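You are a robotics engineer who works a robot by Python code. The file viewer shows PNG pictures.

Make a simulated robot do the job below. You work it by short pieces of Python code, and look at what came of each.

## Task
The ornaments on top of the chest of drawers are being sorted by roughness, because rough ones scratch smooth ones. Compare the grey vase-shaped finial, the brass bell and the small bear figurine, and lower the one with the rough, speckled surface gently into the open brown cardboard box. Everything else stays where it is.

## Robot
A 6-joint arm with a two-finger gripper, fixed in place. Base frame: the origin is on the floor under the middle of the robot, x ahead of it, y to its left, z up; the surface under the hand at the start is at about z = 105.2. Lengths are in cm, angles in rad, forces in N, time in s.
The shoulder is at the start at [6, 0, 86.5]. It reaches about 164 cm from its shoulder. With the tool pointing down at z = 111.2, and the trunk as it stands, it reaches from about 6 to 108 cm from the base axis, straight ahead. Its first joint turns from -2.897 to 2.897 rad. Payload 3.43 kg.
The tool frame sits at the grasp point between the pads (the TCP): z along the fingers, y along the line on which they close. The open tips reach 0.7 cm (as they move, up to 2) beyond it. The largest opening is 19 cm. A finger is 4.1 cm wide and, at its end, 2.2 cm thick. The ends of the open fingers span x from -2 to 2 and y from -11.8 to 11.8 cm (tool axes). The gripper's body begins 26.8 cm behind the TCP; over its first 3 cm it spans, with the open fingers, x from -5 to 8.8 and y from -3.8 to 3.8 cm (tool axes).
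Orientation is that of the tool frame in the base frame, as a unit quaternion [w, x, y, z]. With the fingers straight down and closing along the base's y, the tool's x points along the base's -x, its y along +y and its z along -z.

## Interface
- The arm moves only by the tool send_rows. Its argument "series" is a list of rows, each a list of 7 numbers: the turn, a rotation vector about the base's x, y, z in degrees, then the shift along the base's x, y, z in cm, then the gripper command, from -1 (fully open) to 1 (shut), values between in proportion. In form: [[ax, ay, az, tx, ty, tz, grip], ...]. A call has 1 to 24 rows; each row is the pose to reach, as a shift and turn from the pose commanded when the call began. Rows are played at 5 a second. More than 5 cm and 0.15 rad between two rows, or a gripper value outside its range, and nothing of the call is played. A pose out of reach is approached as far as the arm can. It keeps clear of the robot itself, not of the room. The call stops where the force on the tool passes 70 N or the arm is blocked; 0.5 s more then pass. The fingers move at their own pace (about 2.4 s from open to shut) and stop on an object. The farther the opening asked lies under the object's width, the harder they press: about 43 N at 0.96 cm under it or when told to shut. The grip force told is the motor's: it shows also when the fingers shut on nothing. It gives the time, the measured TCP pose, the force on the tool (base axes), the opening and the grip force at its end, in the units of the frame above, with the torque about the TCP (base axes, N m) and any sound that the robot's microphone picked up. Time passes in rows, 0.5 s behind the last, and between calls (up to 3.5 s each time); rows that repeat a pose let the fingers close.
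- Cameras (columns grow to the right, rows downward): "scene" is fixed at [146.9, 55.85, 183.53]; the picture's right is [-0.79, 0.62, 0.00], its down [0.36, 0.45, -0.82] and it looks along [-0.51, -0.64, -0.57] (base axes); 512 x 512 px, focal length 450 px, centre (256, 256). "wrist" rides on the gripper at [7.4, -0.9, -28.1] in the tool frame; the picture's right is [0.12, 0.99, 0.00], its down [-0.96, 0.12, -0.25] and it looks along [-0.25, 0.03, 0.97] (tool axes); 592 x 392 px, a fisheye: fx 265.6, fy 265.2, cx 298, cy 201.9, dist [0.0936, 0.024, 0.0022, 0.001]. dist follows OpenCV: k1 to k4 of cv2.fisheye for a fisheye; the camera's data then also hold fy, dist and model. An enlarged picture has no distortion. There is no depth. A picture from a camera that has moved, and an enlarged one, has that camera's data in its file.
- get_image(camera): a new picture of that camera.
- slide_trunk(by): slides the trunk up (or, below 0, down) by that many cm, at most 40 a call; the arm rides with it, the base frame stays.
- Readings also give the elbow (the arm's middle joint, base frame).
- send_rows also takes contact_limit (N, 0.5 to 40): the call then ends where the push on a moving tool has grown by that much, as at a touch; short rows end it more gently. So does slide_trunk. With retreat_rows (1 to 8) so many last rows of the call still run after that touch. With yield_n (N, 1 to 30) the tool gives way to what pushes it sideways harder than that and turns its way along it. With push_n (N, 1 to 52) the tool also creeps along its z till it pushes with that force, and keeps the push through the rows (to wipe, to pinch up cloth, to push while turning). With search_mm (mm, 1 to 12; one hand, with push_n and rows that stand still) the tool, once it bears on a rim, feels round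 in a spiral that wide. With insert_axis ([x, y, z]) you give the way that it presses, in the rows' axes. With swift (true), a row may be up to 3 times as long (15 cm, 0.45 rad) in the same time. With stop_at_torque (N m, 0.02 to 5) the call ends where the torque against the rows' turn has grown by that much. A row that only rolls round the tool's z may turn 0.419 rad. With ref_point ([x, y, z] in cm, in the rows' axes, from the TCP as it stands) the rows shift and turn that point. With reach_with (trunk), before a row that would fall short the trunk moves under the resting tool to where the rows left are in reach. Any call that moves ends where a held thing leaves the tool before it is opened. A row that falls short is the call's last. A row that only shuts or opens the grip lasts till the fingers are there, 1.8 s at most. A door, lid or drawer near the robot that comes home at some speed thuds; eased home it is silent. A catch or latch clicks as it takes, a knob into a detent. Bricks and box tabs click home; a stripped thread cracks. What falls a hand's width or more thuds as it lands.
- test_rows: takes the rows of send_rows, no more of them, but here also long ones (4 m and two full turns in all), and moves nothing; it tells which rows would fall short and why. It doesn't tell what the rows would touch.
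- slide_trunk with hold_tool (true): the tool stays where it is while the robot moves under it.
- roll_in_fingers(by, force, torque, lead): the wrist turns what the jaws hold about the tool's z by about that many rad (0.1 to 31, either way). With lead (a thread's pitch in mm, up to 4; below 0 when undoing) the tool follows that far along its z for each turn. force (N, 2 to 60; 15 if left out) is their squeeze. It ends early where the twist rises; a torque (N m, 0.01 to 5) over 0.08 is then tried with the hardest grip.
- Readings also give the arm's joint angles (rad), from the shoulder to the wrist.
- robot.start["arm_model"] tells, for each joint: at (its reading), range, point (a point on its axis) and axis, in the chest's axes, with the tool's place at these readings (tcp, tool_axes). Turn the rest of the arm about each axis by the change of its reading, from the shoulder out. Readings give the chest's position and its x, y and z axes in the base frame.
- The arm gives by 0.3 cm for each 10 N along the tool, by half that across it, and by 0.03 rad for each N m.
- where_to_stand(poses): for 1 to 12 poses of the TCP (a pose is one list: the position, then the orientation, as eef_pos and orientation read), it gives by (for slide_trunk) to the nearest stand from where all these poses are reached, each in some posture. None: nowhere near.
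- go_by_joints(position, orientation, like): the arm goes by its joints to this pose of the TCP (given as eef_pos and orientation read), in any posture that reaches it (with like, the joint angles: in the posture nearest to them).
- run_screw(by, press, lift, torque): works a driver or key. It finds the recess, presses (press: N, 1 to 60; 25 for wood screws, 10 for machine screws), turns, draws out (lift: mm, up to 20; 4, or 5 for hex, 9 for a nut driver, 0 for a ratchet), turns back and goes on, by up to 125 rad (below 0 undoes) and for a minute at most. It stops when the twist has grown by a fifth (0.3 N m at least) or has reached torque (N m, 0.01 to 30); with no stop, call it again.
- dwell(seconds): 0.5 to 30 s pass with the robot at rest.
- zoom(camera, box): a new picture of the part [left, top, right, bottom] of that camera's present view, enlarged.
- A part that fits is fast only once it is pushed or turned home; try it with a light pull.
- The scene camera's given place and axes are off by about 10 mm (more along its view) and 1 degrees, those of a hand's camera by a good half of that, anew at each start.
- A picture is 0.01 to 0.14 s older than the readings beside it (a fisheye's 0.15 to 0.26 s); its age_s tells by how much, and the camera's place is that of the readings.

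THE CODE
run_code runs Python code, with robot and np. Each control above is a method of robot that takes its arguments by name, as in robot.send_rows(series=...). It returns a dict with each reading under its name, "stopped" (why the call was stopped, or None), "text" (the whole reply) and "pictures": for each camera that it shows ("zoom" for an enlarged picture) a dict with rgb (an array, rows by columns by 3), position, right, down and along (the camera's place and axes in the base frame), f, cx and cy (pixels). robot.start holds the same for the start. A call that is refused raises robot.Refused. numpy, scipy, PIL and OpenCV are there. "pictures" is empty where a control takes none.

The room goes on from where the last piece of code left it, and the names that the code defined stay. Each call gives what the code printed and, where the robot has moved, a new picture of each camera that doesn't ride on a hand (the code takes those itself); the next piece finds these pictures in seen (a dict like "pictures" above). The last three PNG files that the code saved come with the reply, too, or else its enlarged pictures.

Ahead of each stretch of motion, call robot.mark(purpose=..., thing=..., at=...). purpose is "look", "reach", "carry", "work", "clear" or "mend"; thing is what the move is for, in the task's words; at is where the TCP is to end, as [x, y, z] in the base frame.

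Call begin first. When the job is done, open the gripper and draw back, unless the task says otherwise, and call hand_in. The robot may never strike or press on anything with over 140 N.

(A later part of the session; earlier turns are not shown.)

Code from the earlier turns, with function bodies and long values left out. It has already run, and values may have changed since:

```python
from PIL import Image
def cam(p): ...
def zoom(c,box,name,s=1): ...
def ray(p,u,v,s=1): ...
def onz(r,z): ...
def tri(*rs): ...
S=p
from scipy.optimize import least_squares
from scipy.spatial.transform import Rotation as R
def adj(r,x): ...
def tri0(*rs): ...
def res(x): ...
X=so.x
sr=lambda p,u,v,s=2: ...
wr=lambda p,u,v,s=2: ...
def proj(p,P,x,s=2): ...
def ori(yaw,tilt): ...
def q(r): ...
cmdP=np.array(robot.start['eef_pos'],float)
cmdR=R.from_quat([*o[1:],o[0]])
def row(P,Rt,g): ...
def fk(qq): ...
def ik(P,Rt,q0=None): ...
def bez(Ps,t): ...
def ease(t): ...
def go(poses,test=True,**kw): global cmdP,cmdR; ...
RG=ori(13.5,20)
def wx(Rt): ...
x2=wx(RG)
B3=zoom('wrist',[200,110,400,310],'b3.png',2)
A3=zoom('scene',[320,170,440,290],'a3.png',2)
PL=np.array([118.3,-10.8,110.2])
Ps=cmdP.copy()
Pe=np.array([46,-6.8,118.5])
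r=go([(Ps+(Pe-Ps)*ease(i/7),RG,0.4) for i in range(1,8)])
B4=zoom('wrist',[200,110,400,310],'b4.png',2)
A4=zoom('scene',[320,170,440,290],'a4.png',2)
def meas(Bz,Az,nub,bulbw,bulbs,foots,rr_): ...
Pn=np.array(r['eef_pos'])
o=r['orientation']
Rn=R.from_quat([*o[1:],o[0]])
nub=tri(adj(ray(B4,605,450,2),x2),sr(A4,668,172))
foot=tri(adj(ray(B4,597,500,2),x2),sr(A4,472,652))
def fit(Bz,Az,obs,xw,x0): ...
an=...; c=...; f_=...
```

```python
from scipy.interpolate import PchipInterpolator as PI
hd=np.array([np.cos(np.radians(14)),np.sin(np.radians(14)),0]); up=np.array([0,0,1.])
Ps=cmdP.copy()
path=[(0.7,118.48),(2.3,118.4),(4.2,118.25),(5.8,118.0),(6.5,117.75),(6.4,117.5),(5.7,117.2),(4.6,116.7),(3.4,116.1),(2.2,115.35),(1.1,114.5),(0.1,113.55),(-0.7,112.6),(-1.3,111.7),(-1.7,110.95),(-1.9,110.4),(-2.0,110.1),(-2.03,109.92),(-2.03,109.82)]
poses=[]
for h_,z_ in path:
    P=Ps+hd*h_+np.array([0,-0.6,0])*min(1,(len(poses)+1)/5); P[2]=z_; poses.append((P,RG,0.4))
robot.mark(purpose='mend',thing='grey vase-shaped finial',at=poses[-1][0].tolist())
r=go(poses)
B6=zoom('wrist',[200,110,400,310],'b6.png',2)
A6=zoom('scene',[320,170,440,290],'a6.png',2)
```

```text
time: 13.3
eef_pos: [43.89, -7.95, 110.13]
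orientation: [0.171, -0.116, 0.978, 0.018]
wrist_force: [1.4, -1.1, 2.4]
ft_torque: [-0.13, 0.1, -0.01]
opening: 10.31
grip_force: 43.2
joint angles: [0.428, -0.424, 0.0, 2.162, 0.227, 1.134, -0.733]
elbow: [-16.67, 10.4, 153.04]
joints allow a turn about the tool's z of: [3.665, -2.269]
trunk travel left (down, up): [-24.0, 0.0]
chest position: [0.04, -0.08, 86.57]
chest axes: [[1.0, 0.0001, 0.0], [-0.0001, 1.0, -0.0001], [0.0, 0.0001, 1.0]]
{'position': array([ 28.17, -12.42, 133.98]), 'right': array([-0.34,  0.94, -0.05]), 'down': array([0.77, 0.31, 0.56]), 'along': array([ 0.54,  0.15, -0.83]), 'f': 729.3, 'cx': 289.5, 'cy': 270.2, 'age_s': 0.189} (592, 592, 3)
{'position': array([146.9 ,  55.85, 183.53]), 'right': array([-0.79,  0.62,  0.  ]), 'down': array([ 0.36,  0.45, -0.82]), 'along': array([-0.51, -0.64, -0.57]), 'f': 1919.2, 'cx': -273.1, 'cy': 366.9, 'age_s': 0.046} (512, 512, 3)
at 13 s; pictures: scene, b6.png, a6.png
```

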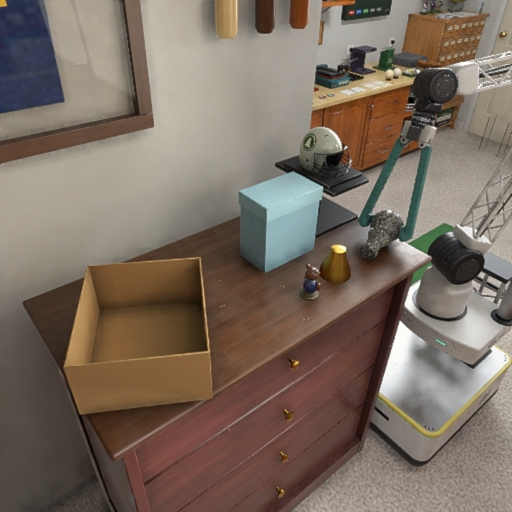

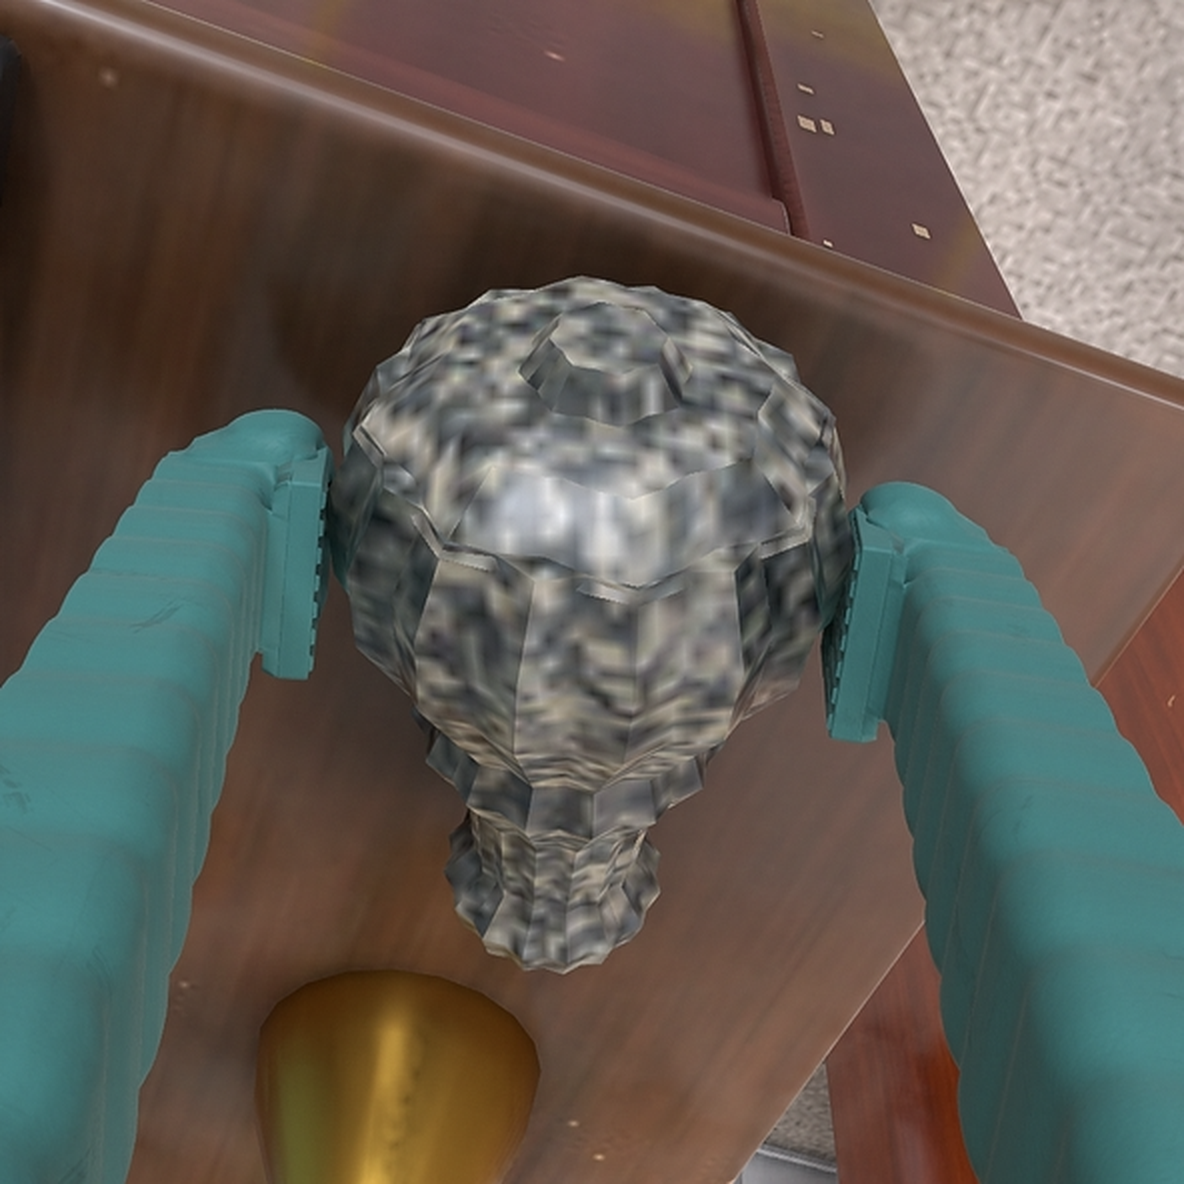

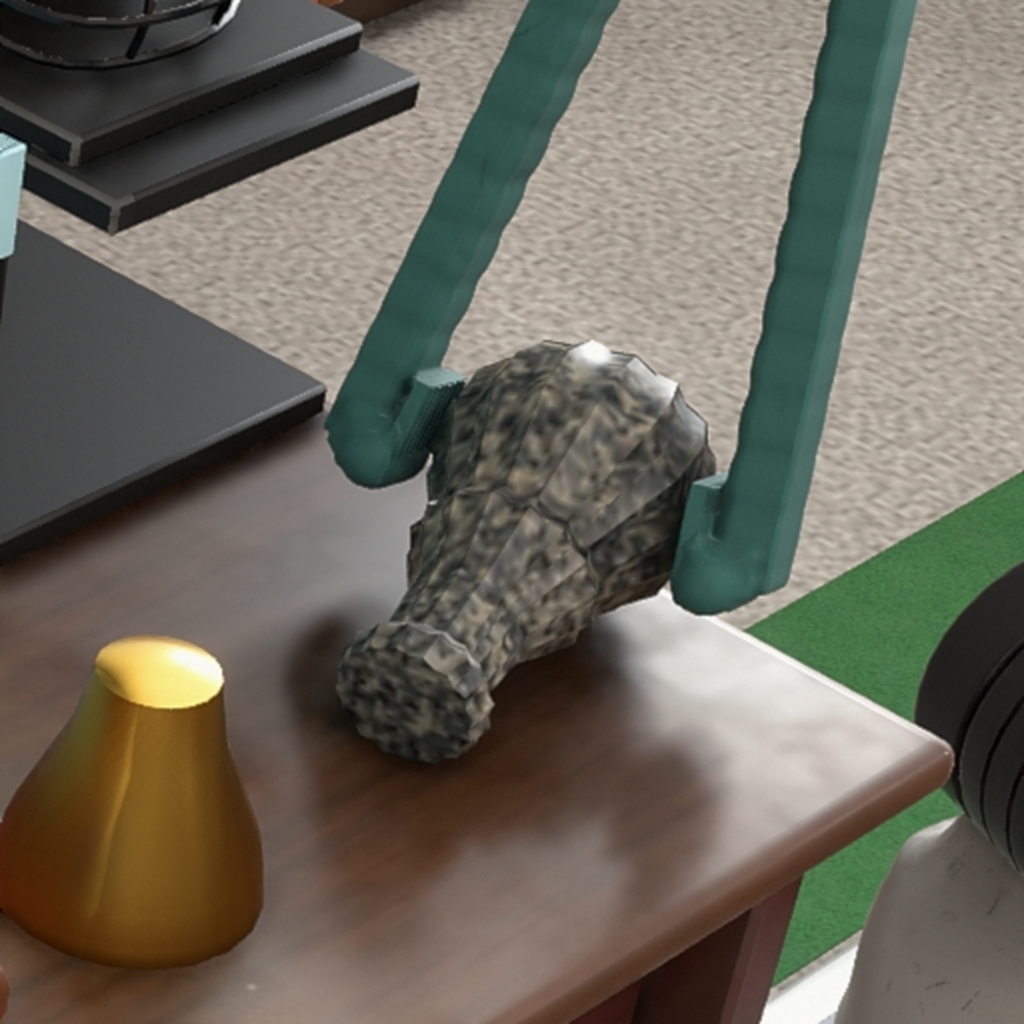

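```python
Ps=cmdP.copy(); G2=Ps-1.35*hd+np.array([0,0,0.1])
robot.mark(purpose='mend',thing='grey vase-shaped finial',at=G2.tolist())
poses=[(Ps,RG,-0.24)]+[(Ps+(G2-Ps)*t,RG,-0.24) for t in (0.35,0.8,1.0)]+[(G2,RG,g) for g in (-0.12,0.05,0.4)]
r=go(poses)
B7=zoom('wrist',[200,110,400,310],'b7.png',2)
A7=zoom('scene',[320,170,440,290],'a7.png',2)
```

```text
time: 16.6
eef_pos: [42.77, -8.09, 110.0]
orientation: [0.172, -0.117, 0.978, 0.022]
wrist_force: [0.7, -1.3, 1.1]
mean force: [0.61, -0.33, 0.36]
ft_torque: [0.04, -0.02, -0.01]
opening: 10.22
grip_force: 40.9
joint angles: [0.468, -0.436, 0.0, 2.169, 0.248, 1.15, -0.777]
elbow: [-16.8, 11.33, 152.56]
joints allow a turn about the tool's z of: [0.0, -2.094]
trunk travel left (down, up): [-24.0, 0.0]
chest position: [0.03, -0.09, 86.56]
chest axes: [[1.0, 0.0, 0.0001], [0.0, 1.0, 0.0], [-0.0001, 0.0, 1.0]]
{'position': array([ 26.89, -12.91, 133.99]), 'right': array([-0.34,  0.94, -0.04]), 'down': array([0.77, 0.3 , 0.56]), 'along': array([ 0.54,  0.16, -0.83]), 'f': 729.3, 'cx': 289.5, 'cy': 270.2, 'age_s': 0.185} (592, 592, 3)
{'position': array([146.9 ,  55.85, 183.53]), 'right': array([-0.79,  0.62,  0.  ]), 'down': array([ 0.36,  0.45, -0.82]), 'along': array([-0.51, -0.64, -0.57]), 'f': 1919.2, 'cx': -273.1, 'cy': 366.9, 'age_s': 0.042} (512, 512, 3)
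at 17 s; pictures: scene, b7.png, a7.png
```

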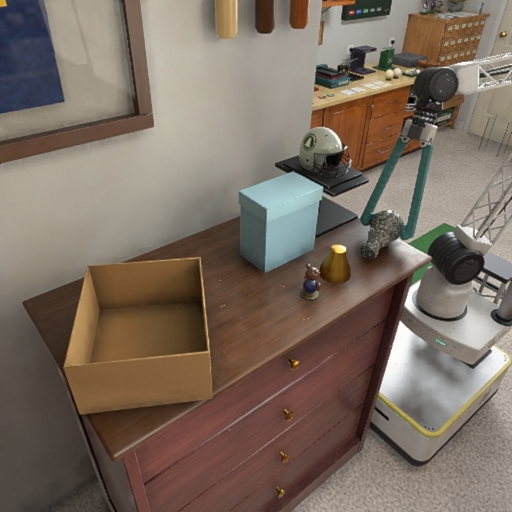

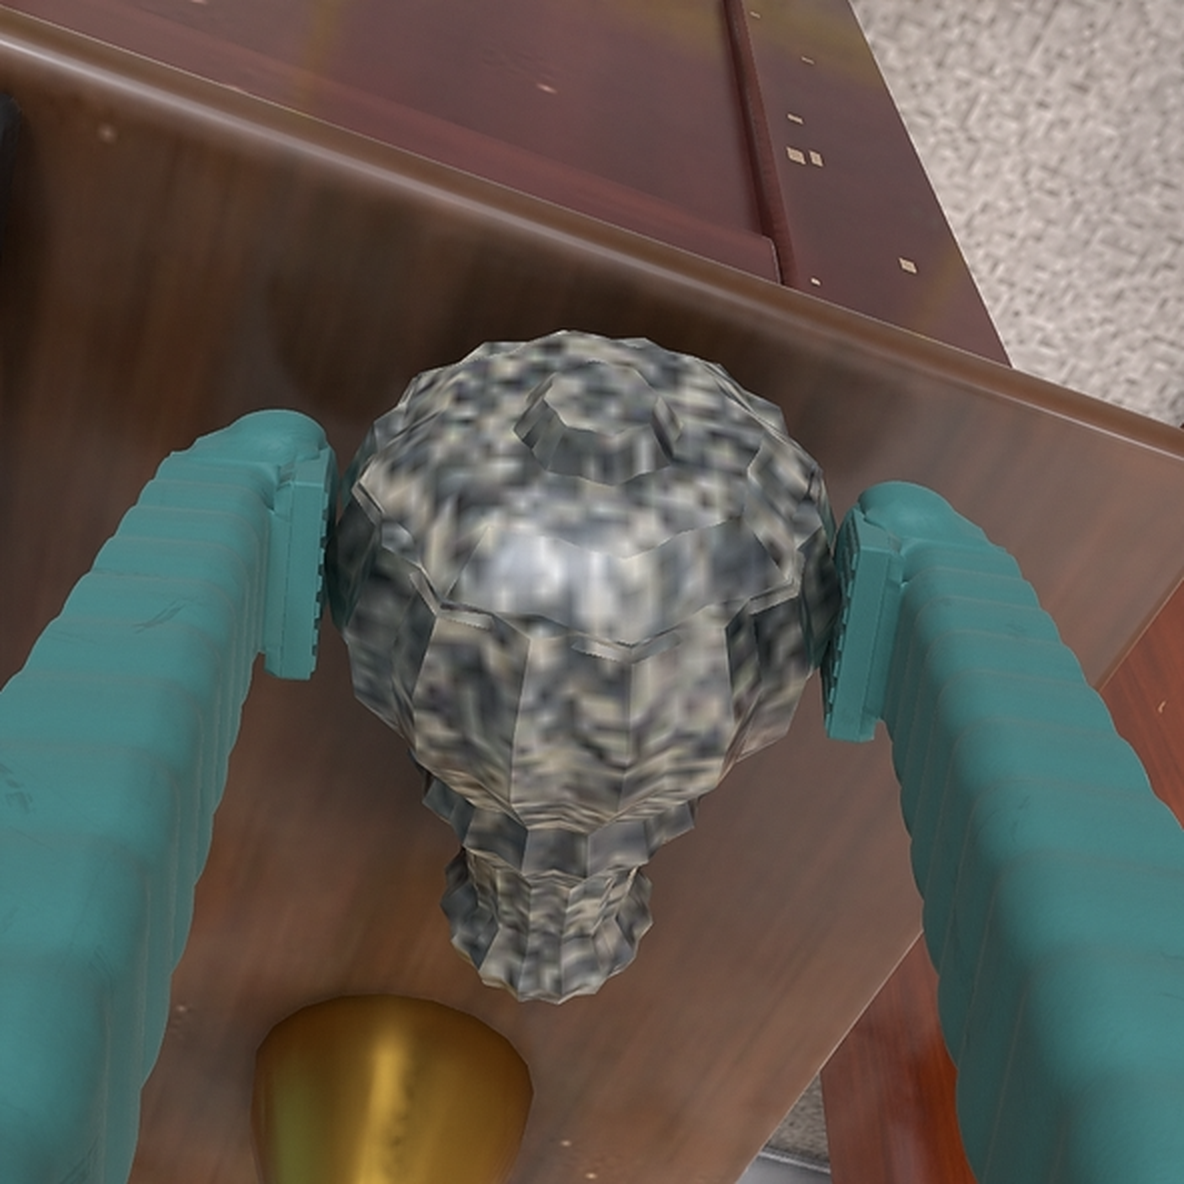

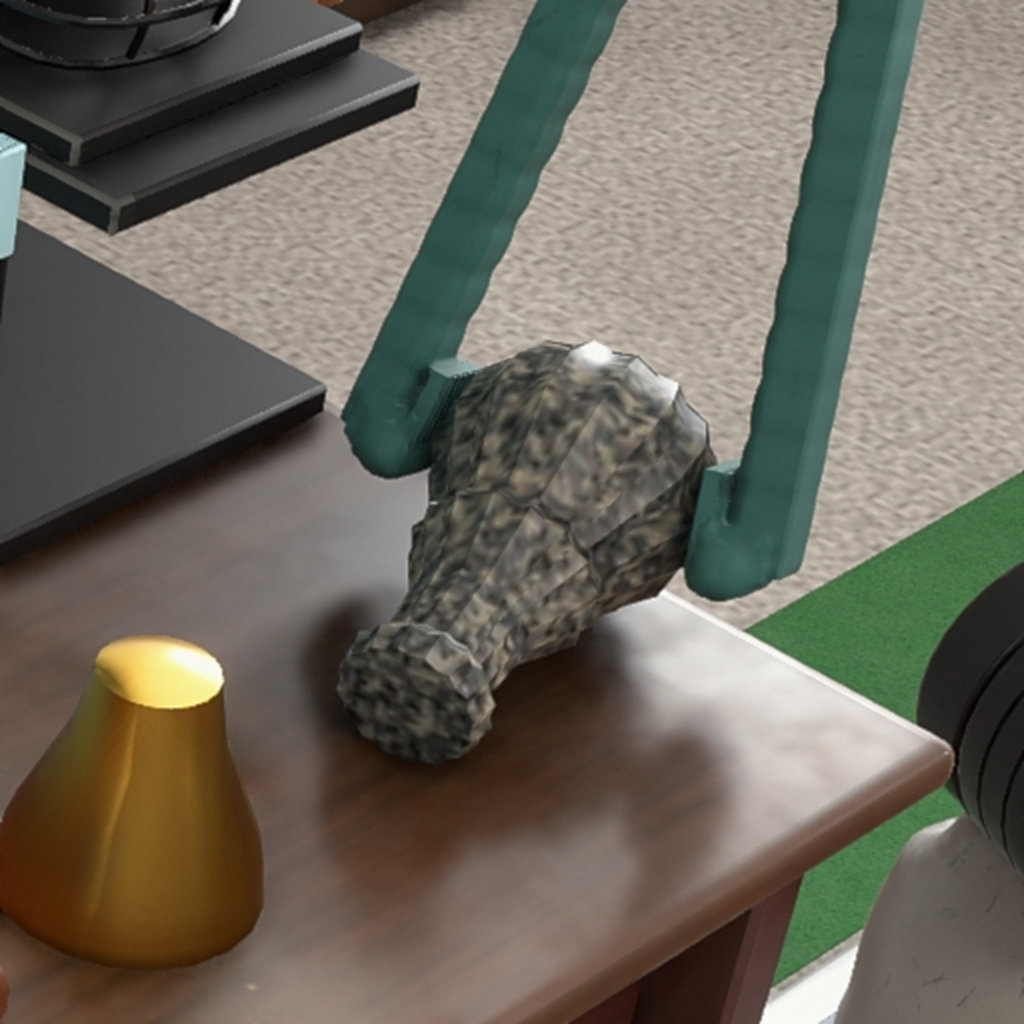

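```python
from scipy.interpolate import CubicSpline
def spl(pts,N,e=ease):
    pts=np.array(pts,float); d=np.r_[0,np.cumsum(np.linalg.norm(np.diff(pts[:,:3],axis=0),axis=1))]
    cs=PI(d,pts); return [cs(d[-1]*e(i/N)) for i in range(1,N+1)]
PL=np.array([116.6,-9.7,110.4])
robot.mark(purpose='carry',thing='grey vase-shaped finial',at=PL.tolist())
Ps=cmdP.copy()
pts=[[*(Ps+hd*h_+up*z_),13.5,t_] for h_,z_,t_ in [(0,0,20),(1.3,2.5,20.5),(3.5,5,21.5),(6,8,23),(8,13,25)]]
r=go([(v[:3],ori(v[3],v[4]),0.4) for v in spl(pts,11)])
B8=zoom('wrist',[200,110,400,310],'b8.png',2)
A8=zoom('scene',[310,150,430,270],'a8.png',2)
```

```text
time: 19.3
eef_pos: [50.67, -6.35, 123.08]
orientation: [0.215, -0.114, 0.969, 0.027]
wrist_force: [0.0, 0.4, -7.1]
ft_torque: [-0.03, 0.06, -0.02]
opening: 10.21
grip_force: 40.0
joint angles: [0.365, -0.375, 0.0, 1.911, 0.255, 1.251, -0.637]
elbow: [-13.96, 7.67, 153.84]
joints allow a turn about the tool's z of: [3.665, -2.269]
trunk travel left (down, up): [-24.0, 0.0]
chest position: [0.05, -0.09, 86.56]
chest axes: [[1.0, 0.0, -0.0001], [0.0, 1.0, 0.0], [0.0001, 0.0, 1.0]]
{'position': array([ 32.72, -11.5 , 145.32]), 'right': array([-0.34,  0.94, -0.05]), 'down': array([0.72, 0.29, 0.63]), 'along': array([ 0.61,  0.18, -0.77]), 'f': 729.3, 'cx': 289.5, 'cy': 270.2, 'age_s': 0.187} (592, 592, 3)
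{'position': array([146.9 ,  55.85, 183.53]), 'right': array([-0.79,  0.62,  0.  ]), 'down': array([ 0.36,  0.45, -0.82]), 'along': array([-0.51, -0.64, -0.57]), 'f': 1919.2, 'cx': -230.4, 'cy': 452.3, 'age_s': 0.043} (512, 512, 3)
at 19 s; pictures: scene, b8.png, a8.png
```

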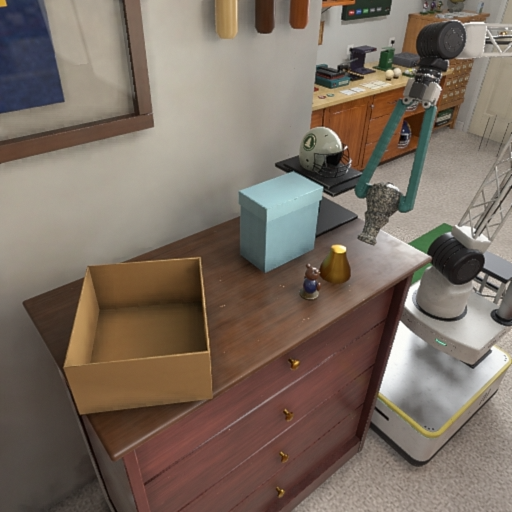

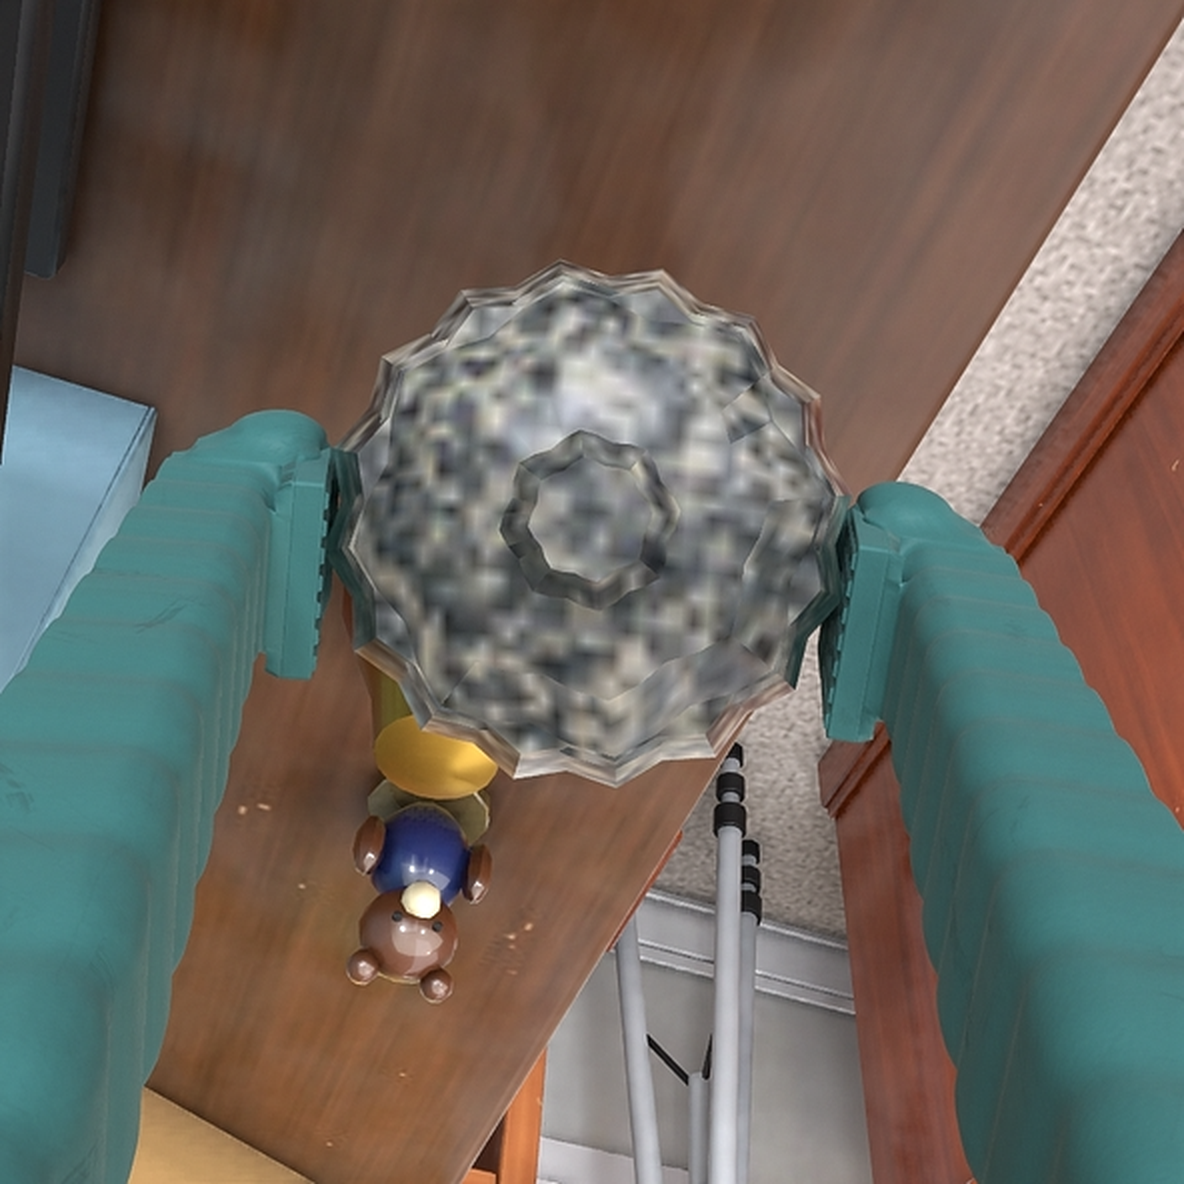

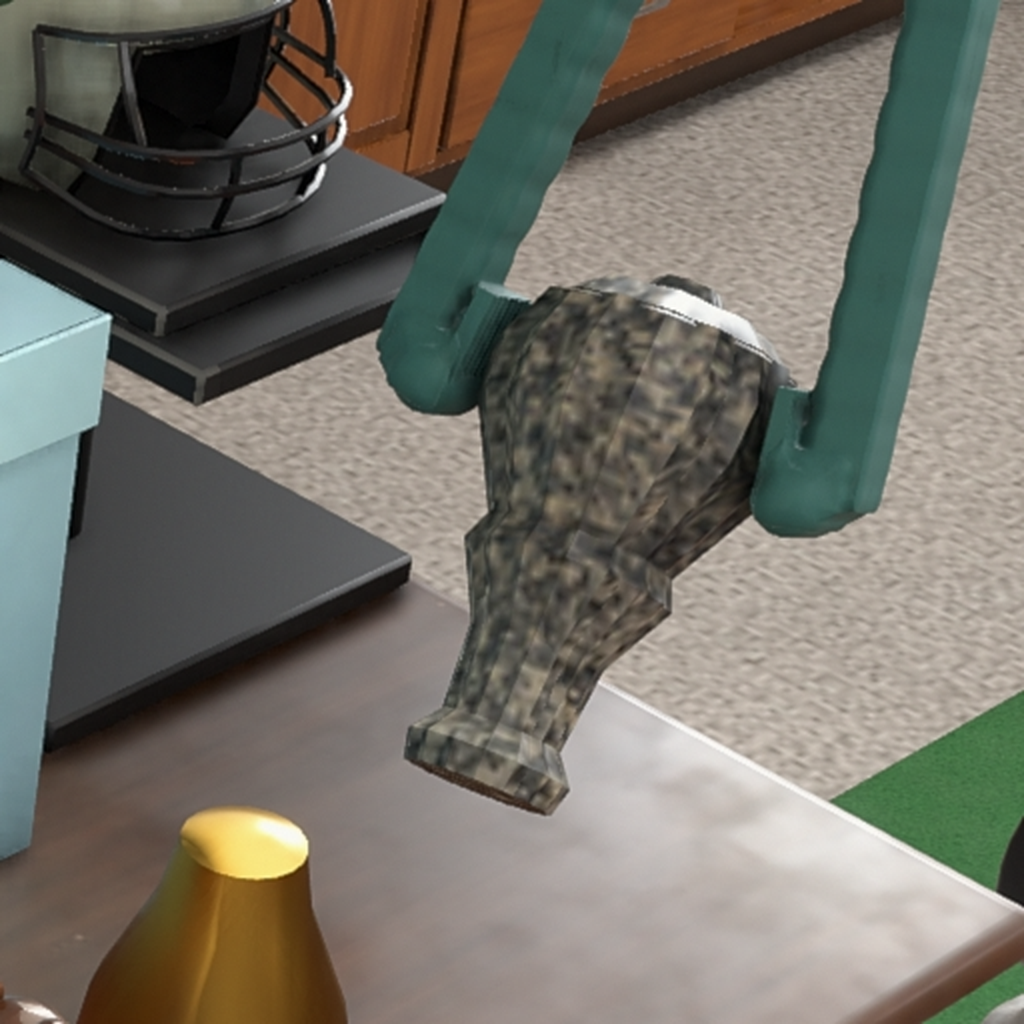

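```python
BC=np.array([121.23,-12.3,0]); yawB=-29.7
U=np.array([np.cos(np.radians(yawB)),np.sin(np.radians(yawB)),0]); V=np.cross(up,U)
def bx(u,z,v=0): return BC+U*u+V*v+up*z
pts=[[*cmdP,13.5,25],[54.5,-6,129,12,26],[63,-5.5,134,8,28],[85,-5.2,137,-6,32],[105,-6.3,136.5,-21,36],[*bx(-9.5,134.3),-27,37],[*bx(-4,129.5),yawB,37]]
def trap(t,a=0.25):
    v=1/(1-a)
    return v*t*t/(2*a) if t<a else (1-v*(1-t)**2/(2*a) if t>1-a else v*(t-a/2))
vs=spl(pts,24,trap)
print(max(np.linalg.norm(np.diff(np.array(vs)[:,:3],axis=0),axis=1)))
q4=[ik(v[:3],ori(v[3],v[4]))[0][3] for v in vs]; print(np.array(q4))
assert min(q4)>0.62
r=go([(v[:3],ori(v[3],v[4]),0.4) for v in vs])
W9=robot.get_image(camera='wrist')['pictures']['wrist']
B9=zoom('wrist',[160,50,440,330],'b9.png',2)
A9=zoom('scene',[30,200,260,430],'a9.png',2)
```

```text
4.261849670611596
[1.91 1.89 1.85 1.8  1.75 1.68 1.62 1.57 1.51 1.46 1.4  1.34 1.29 1.23
 1.16 1.08 0.98 0.88 0.78 0.72 0.7  0.7  0.71 0.71]
time: 24.4
eef_pos: [117.86, -10.23, 129.27]
orientation: [0.307, 0.24, 0.917, -0.082]
wrist_force: [0.2, 0.3, -7.2]
ft_torque: [0.0, 0.08, -0.01]
opening: 10.18
grip_force: 39.3
joint angles: [-0.023, 0.571, 0.0, 0.714, -0.328, 1.297, 0.536]
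elbow: [48.14, 0.74, 143.69]
joints allow a turn about the tool's z of: [2.443, -3.491]
trunk travel left (down, up): [-24.0, 0.0]
chest position: [0.07, -0.09, 86.56]
chest axes: [[1.0, 0.0, -0.0003], [0.0, 1.0, 0.0], [0.0003, 0.0, 1.0]]
{'position': array([ 97.65,   0.15, 147.3 ]), 'right': array([ 0.4 ,  0.91, -0.07]), 'down': array([ 0.6 , -0.2 ,  0.78]), 'along': array([ 0.69, -0.36, -0.62]), 'f': 483.1, 'cx': 290.9, 'cy': 324.4, 'age_s': 0.187} (592, 592, 3)
{'position': array([146.9 ,  55.85, 183.53]), 'right': array([-0.79,  0.62,  0.  ]), 'down': array([ 0.36,  0.45, -0.82]), 'along': array([-0.51, -0.64, -0.57]), 'f': 1001.3, 'cx': 503.1, 'cy': 124.7, 'age_s': 0.044} (512, 512, 3)
at 24 s; pictures: scene, b9.png, a9.png
```

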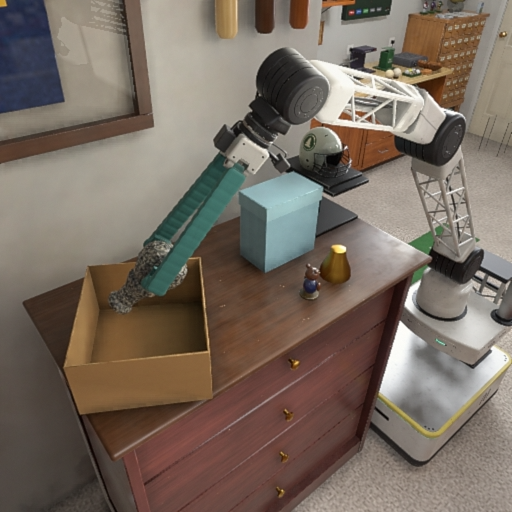

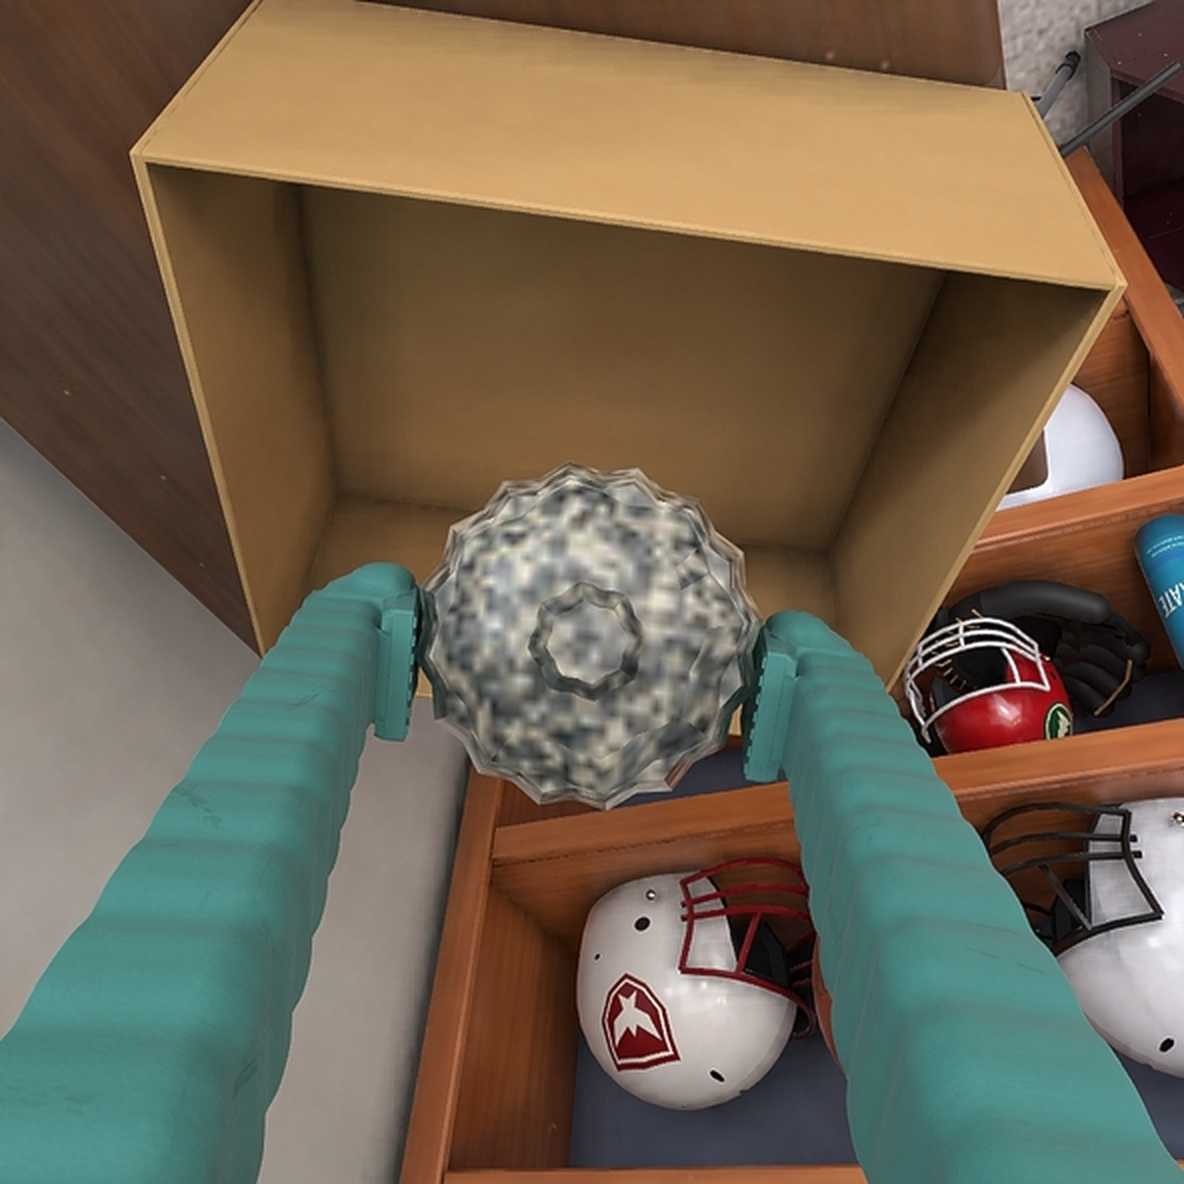

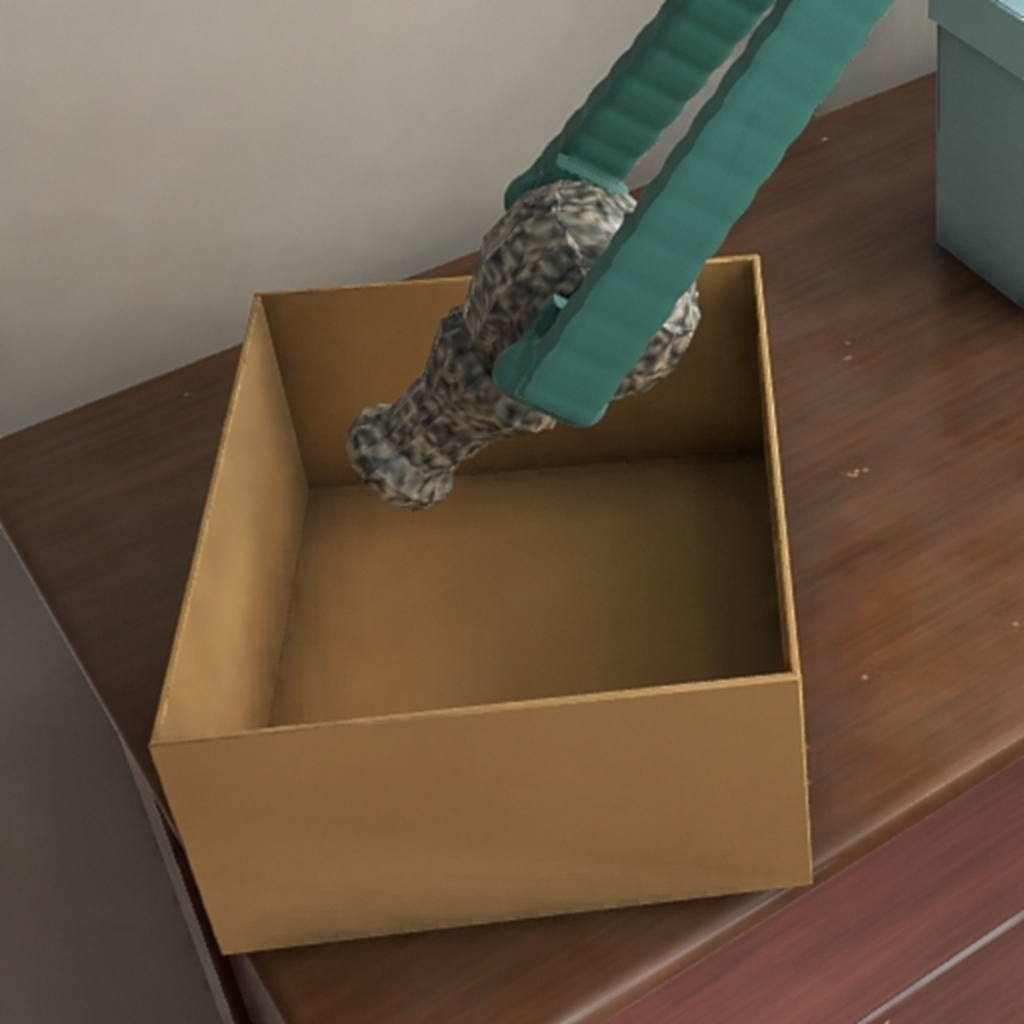

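```python
Pn=np.array(r['eef_pos']);o=r['orientation'];Rn=R.from_quat([*o[1:],o[0]]); x9=wx(Rn)
def uv(P): d=np.array(P)-BC; return np.array([d@U,d@V,d[2]])
for a,b in [((131,152),(759,256)),((1127,286),(801,677)),((1029,94),(812,883)),((336,495),(308,487))]:
    t=tri(adj(ray(B9,*a,2),x9),sr(A9,*b)); print(t,uv(t[0]),uv(onz(adj(ray(B9,*a,2),x9),119.2 if t[0][2]>112 else 105.3)))
print('far floor corner',uv(onz(adj(ray(B9,831,555,2),x9),105.6)),'far rim',uv(onz(adj(ray(B9,424,695,2),x9),119.2)),uv(onz(adj(ray(B9,735,733,2),x9),119.2)))
c,an,f_=fit(B9,A9,[('w',-4.12,586,640),('w',-0.44,589,636),('s',12.49,401,457),('s',5.99,492,372),('s',-0.44,588,290)],x9,[118,-10,130,-.5,.7]);print(uv(c),an,f_,Rn.inv().apply(c-Pn),uv(Pn))
R8=ori(13.5,25)
c8,an8,f_=fit(B8,A8,[('w',-4.12,589,521),('w',-0.44,588,524),('s',13.6,478,789),('s',5.99,568,575),('s',-4.12,685,288)],wx(R8),[50,-6,123,.2,.9]);print(c8,an8,f_,R8.inv().apply(c8-[50.67,-6.35,123.08]))
c7,an7,f_=fit(B7,A7,[('w',-4.12,601,400),('w',12.49,547,915),('s',13.6,408,701),('s',5.99,500,582),('s',-0.44,572,475)],x2,[45,-7,110,.2,.2]);print(c7,an7,f_,RG.inv().apply(c7-[42.77,-8.09,110.0]))
```

```text
(array([102.87, -18.66, 119.57]), [0.27, 0.27]) [-12.8  -14.62 119.57] [-12.34 -15.01 119.2 ]
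(array([117.54,   6.98, 119.32]), [0.31, 0.31]) [-12.76  14.92 119.32] [-12.37  14.93 119.2 ]
(array([117.6 ,   6.97, 105.42]), [0.25, 0.25]) [-12.7   14.94 105.42] [-12.41  14.93 105.3 ]
(array([125.15, -31.22, 106.14]), [0.14, 0.14]) [ 12.78 -14.49 106.14] [ 13.75 -14.86 105.3 ]
far floor corner [ 13.27  14.82 105.6 ] far rim [ 13.35  -7.11 119.2 ] [ 13.4    8.72 119.2 ]
[ -4.81   0.01 128.96] [-27.83  43.4 ] [ 2.3   0.99 -1.01 -3.94 -1.29  1.41 -0.37  0.69 -1.58 -5.7 ] [ 0.87 -0.11 -0.27] [ -3.95   0.13 129.27]
[ 49.6   -6.66 123.15] [15.61 50.26] [-2.05 -0.67 -2.95  1.47 -1.09  3.2   1.38  0.93  7.81 -0.75] [ 0.98 -0.05 -0.53]
[ 42.87  -8.2  110.18] [15.48  8.3 ] [-3.08 -0.9  -0.73  1.91 -2.95  4.44  2.02 -3.61  7.18  2.29] [-0.13 -0.13 -0.14]
at 24 s; pictures: none, as the robot has not moved
```

```python
piv=np.array([0,0,-1.6])
print(uv(cmdP+cmdR.apply(piv)))
plan=[(-4.75,130.3,37),(-4.3,129.2,37),(-3.6,127.6,37),(-2.8,125.7,37),(-2.1,123.8,37),(-1.5,122.1,37),(-1.15,120.8,37),(-1.0,119.9,37),(-1.0,119.3,36.8),
(-1.15,118.85,36.3),(-1.6,118.4,35.4),(-2.2,117.9,34),(-2.85,117.3,32.2),(-3.5,116.65,30.2),(-4.1,115.95,28),(-4.6,115.25,25.8),(-5.0,114.55,23.7),(-5.3,113.9,21.8),(-5.5,113.3,20.2),(-5.62,112.8,18.9),(-5.68,112.45,18),(-5.7,112.2,17.4),(-5.7,112.0,17.1),(-5.7,111.87,17)]
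poses=[]
for u_,z_,t_ in plan:
    Rt=ori(yawB,t_); poses.append((bx(u_,z_)-Rt.apply(piv),Rt,0.4))
q4=[ik(P,Rt)[0][3] for P,Rt,g in poses]; print(np.array(q4)); assert min(q4)>0.62
robot.mark(purpose='carry',thing='grey vase-shaped finial',at=poses[-1][0].tolist())
r=go(poses); print(cmdP)
B10=zoom('wrist',[160,50,440,330],'b10.png',2)
A10=zoom('scene',[30,200,260,430],'a10.png',2)
```

```text
[ -4.96  -0.   130.78]
[0.72 0.75 0.78 0.81 0.84 0.87 0.9  0.92 0.93 0.93 0.93 0.92 0.91 0.89
 0.86 0.83 0.79 0.76 0.73 0.7  0.68 0.67 0.67 0.67]
time: 29.5
eef_pos: [116.67, -9.54, 110.74]
orientation: [0.146, 0.253, 0.956, -0.036]
wrist_force: [1.0, 1.4, 0.5]
ft_torque: [0.12, -0.08, 0.01]
opening: 10.11
grip_force: 37.1
joint angles: [0.037, 0.724, 0.0, 0.663, -0.136, 1.485, 0.478]
elbow: [56.33, -1.81, 136.37]
joints allow a turn about the tool's z of: [2.443, -3.491]
trunk travel left (down, up): [-24.0, 0.0]
chest position: [0.07, -0.09, 86.57]
chest axes: [[1.0, 0.0, -0.0003], [0.0, 1.0, 0.0], [0.0003, 0.0, 1.0]]
[116.69  -9.71 110.34]
{'position': array([102.95,  -2.84, 135.34]), 'right': array([ 0.39,  0.92, -0.03]), 'down': array([ 0.79, -0.32,  0.52]), 'along': array([ 0.47, -0.23, -0.85]), 'f': 483.1, 'cx': 290.9, 'cy': 324.4, 'age_s': 0.188} (592, 592, 3)
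{'position': array([146.9 ,  55.85, 183.53]), 'right': array([-0.79,  0.62,  0.  ]), 'down': array([ 0.36,  0.45, -0.82]), 'along': array([-0.51, -0.64, -0.57]), 'f': 1001.3, 'cx': 503.1, 'cy': 124.7, 'age_s': 0.044} (512, 512, 3)
at 29 s; pictures: scene, b10.png, a10.png
```

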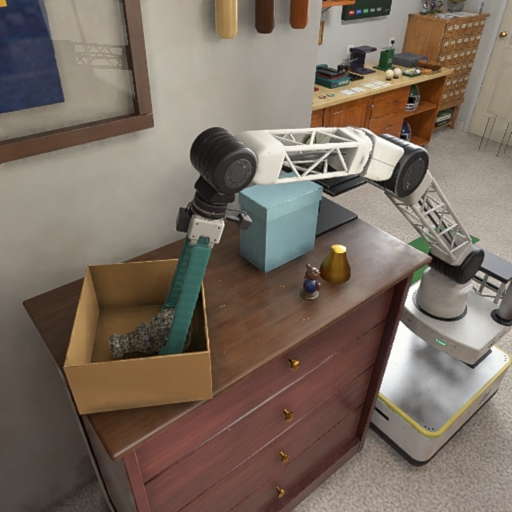

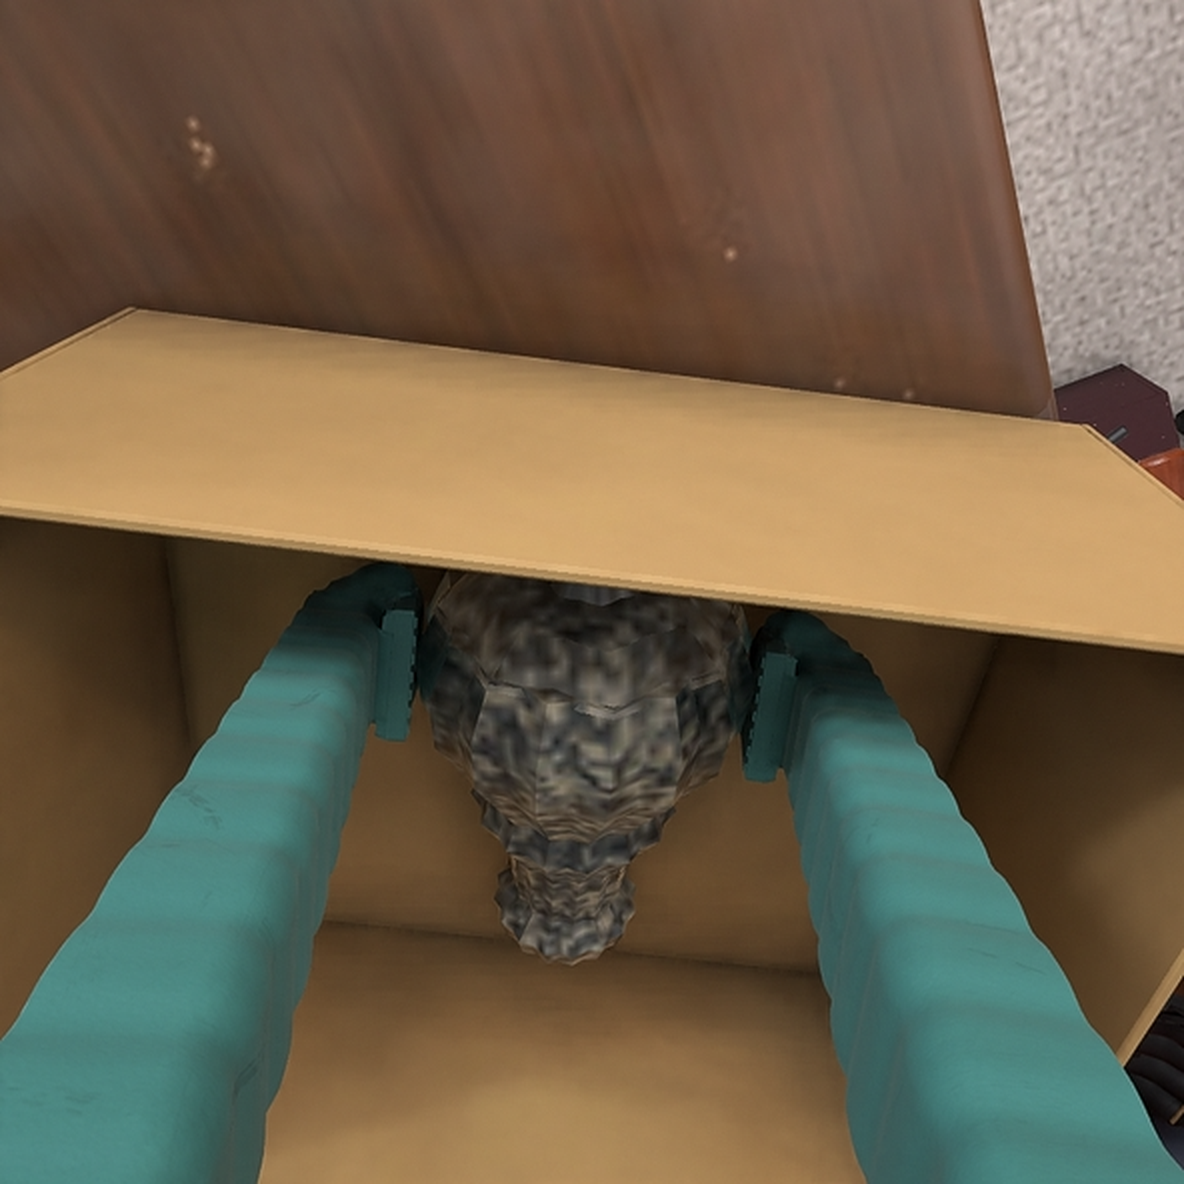

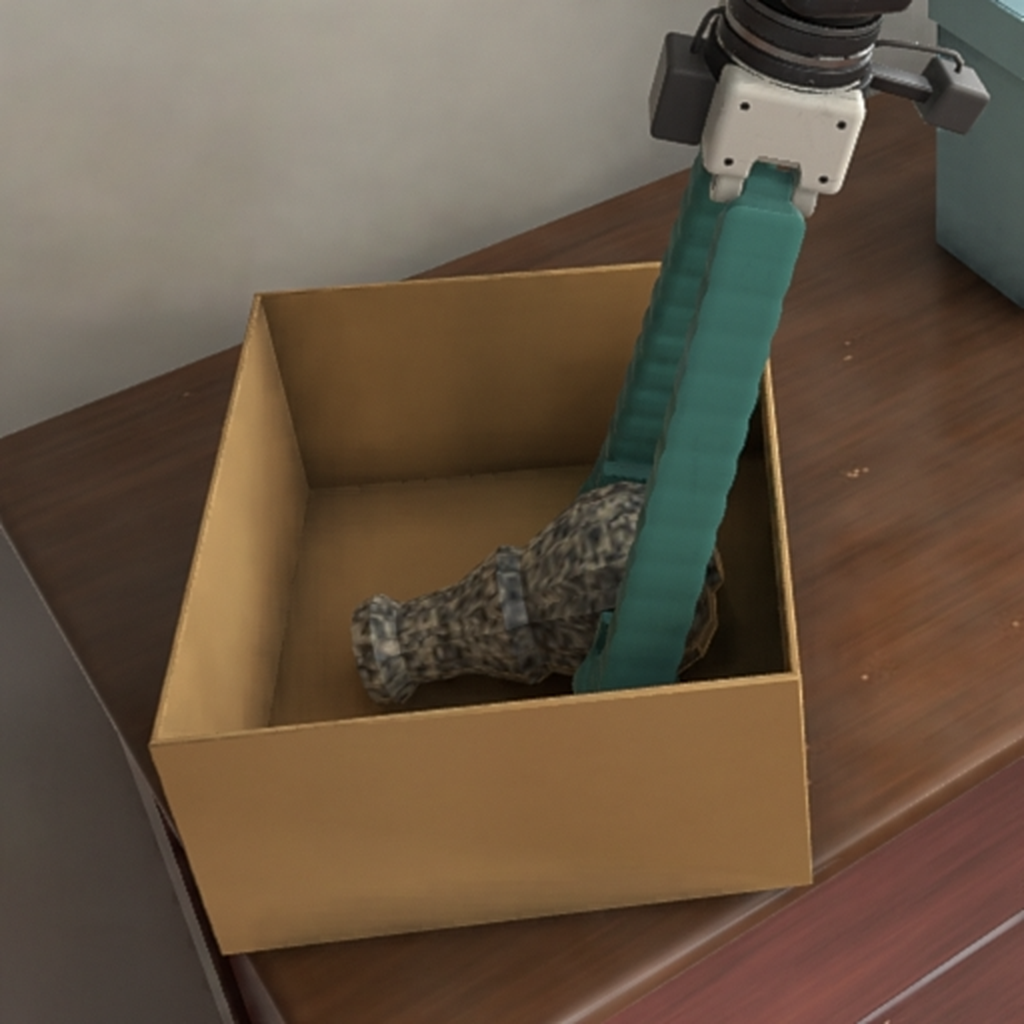

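```python
pts=[[*cmdP,yawB,17],[*bx(-5.9,115),yawB,22.5],[*bx(-7.3,120),yawB,26],[*bx(-10.5,126),yawB,28],[*bx(-19,135),yawB,28]]
robot.mark(purpose='clear',thing='grey vase-shaped finial',at=[float(a) for a in pts[-1][:3]])
vs=spl(pts,13)
poses=[(cmdP.copy(),cmdR,-0.45)]+[(v[:3],ori(v[3],v[4]),-0.45-0.55*min(1,(i+1)/9)) for i,v in enumerate(vs)]
q4=[ik(P,Rt)[0][3] for P,Rt,g in poses]; print(np.array(q4)); assert min(q4)>0.62
r=go(poses)
B11=zoom('wrist',[160,70,440,350],'b11.png',2)
A11=zoom('scene',[30,200,260,430],'a11.png',2)
S1=robot.get_image(camera='scene')['pictures']['scene']
Image.fromarray(np.hstack([S['rgb'],S1['rgb'],np.clip(np.abs(S['rgb'].astype(int)-S1['rgb'])*3,0,255).astype('uint8')])).save('cmp.png')
```

```text
[0.67 0.68 0.71 0.75 0.77 0.77 0.77 0.75 0.73 0.71 0.69 0.69 0.69 0.69]
time: 34.1
eef_pos: [104.69, -3.06, 134.97]
orientation: [0.234, 0.249, 0.938, -0.062]
wrist_force: [0.1, 0.1, 0.2]
ft_torque: [-0.03, -0.01, 0.02]
opening: 18.98
grip_force: 0.1
joint angles: [-0.082, 0.478, 0.0, 0.689, -0.269, 1.56, 0.548]
elbow: [42.56, 2.96, 147.15]
joints allow a turn about the tool's z of: [2.443, -3.491]
trunk travel left (down, up): [-24.0, 0.0]
chest position: [0.05, -0.08, 86.56]
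chest axes: [[1.0, 0.0, -0.0001], [0.0, 1.0, -0.0001], [0.0001, 0.0001, 1.0]]
{'position': array([ 87.23,   6.15, 156.39]), 'right': array([ 0.4 ,  0.91, -0.05]), 'down': array([ 0.69, -0.26,  0.67]), 'along': array([ 0.6 , -0.31, -0.74]), 'f': 485.0, 'cx': 291.1, 'cy': 276.3, 'age_s': 0.196} (592, 592, 3)
{'position': array([146.9 ,  55.85, 183.53]), 'right': array([-0.79,  0.62,  0.  ]), 'down': array([ 0.36,  0.45, -0.82]), 'along': array([-0.51, -0.64, -0.57]), 'f': 1001.3, 'cx': 503.1, 'cy': 124.7, 'age_s': 0.052} (512, 512, 3)
at 34 s; pictures: scene, b11.png, a11.png, cmp.png
```

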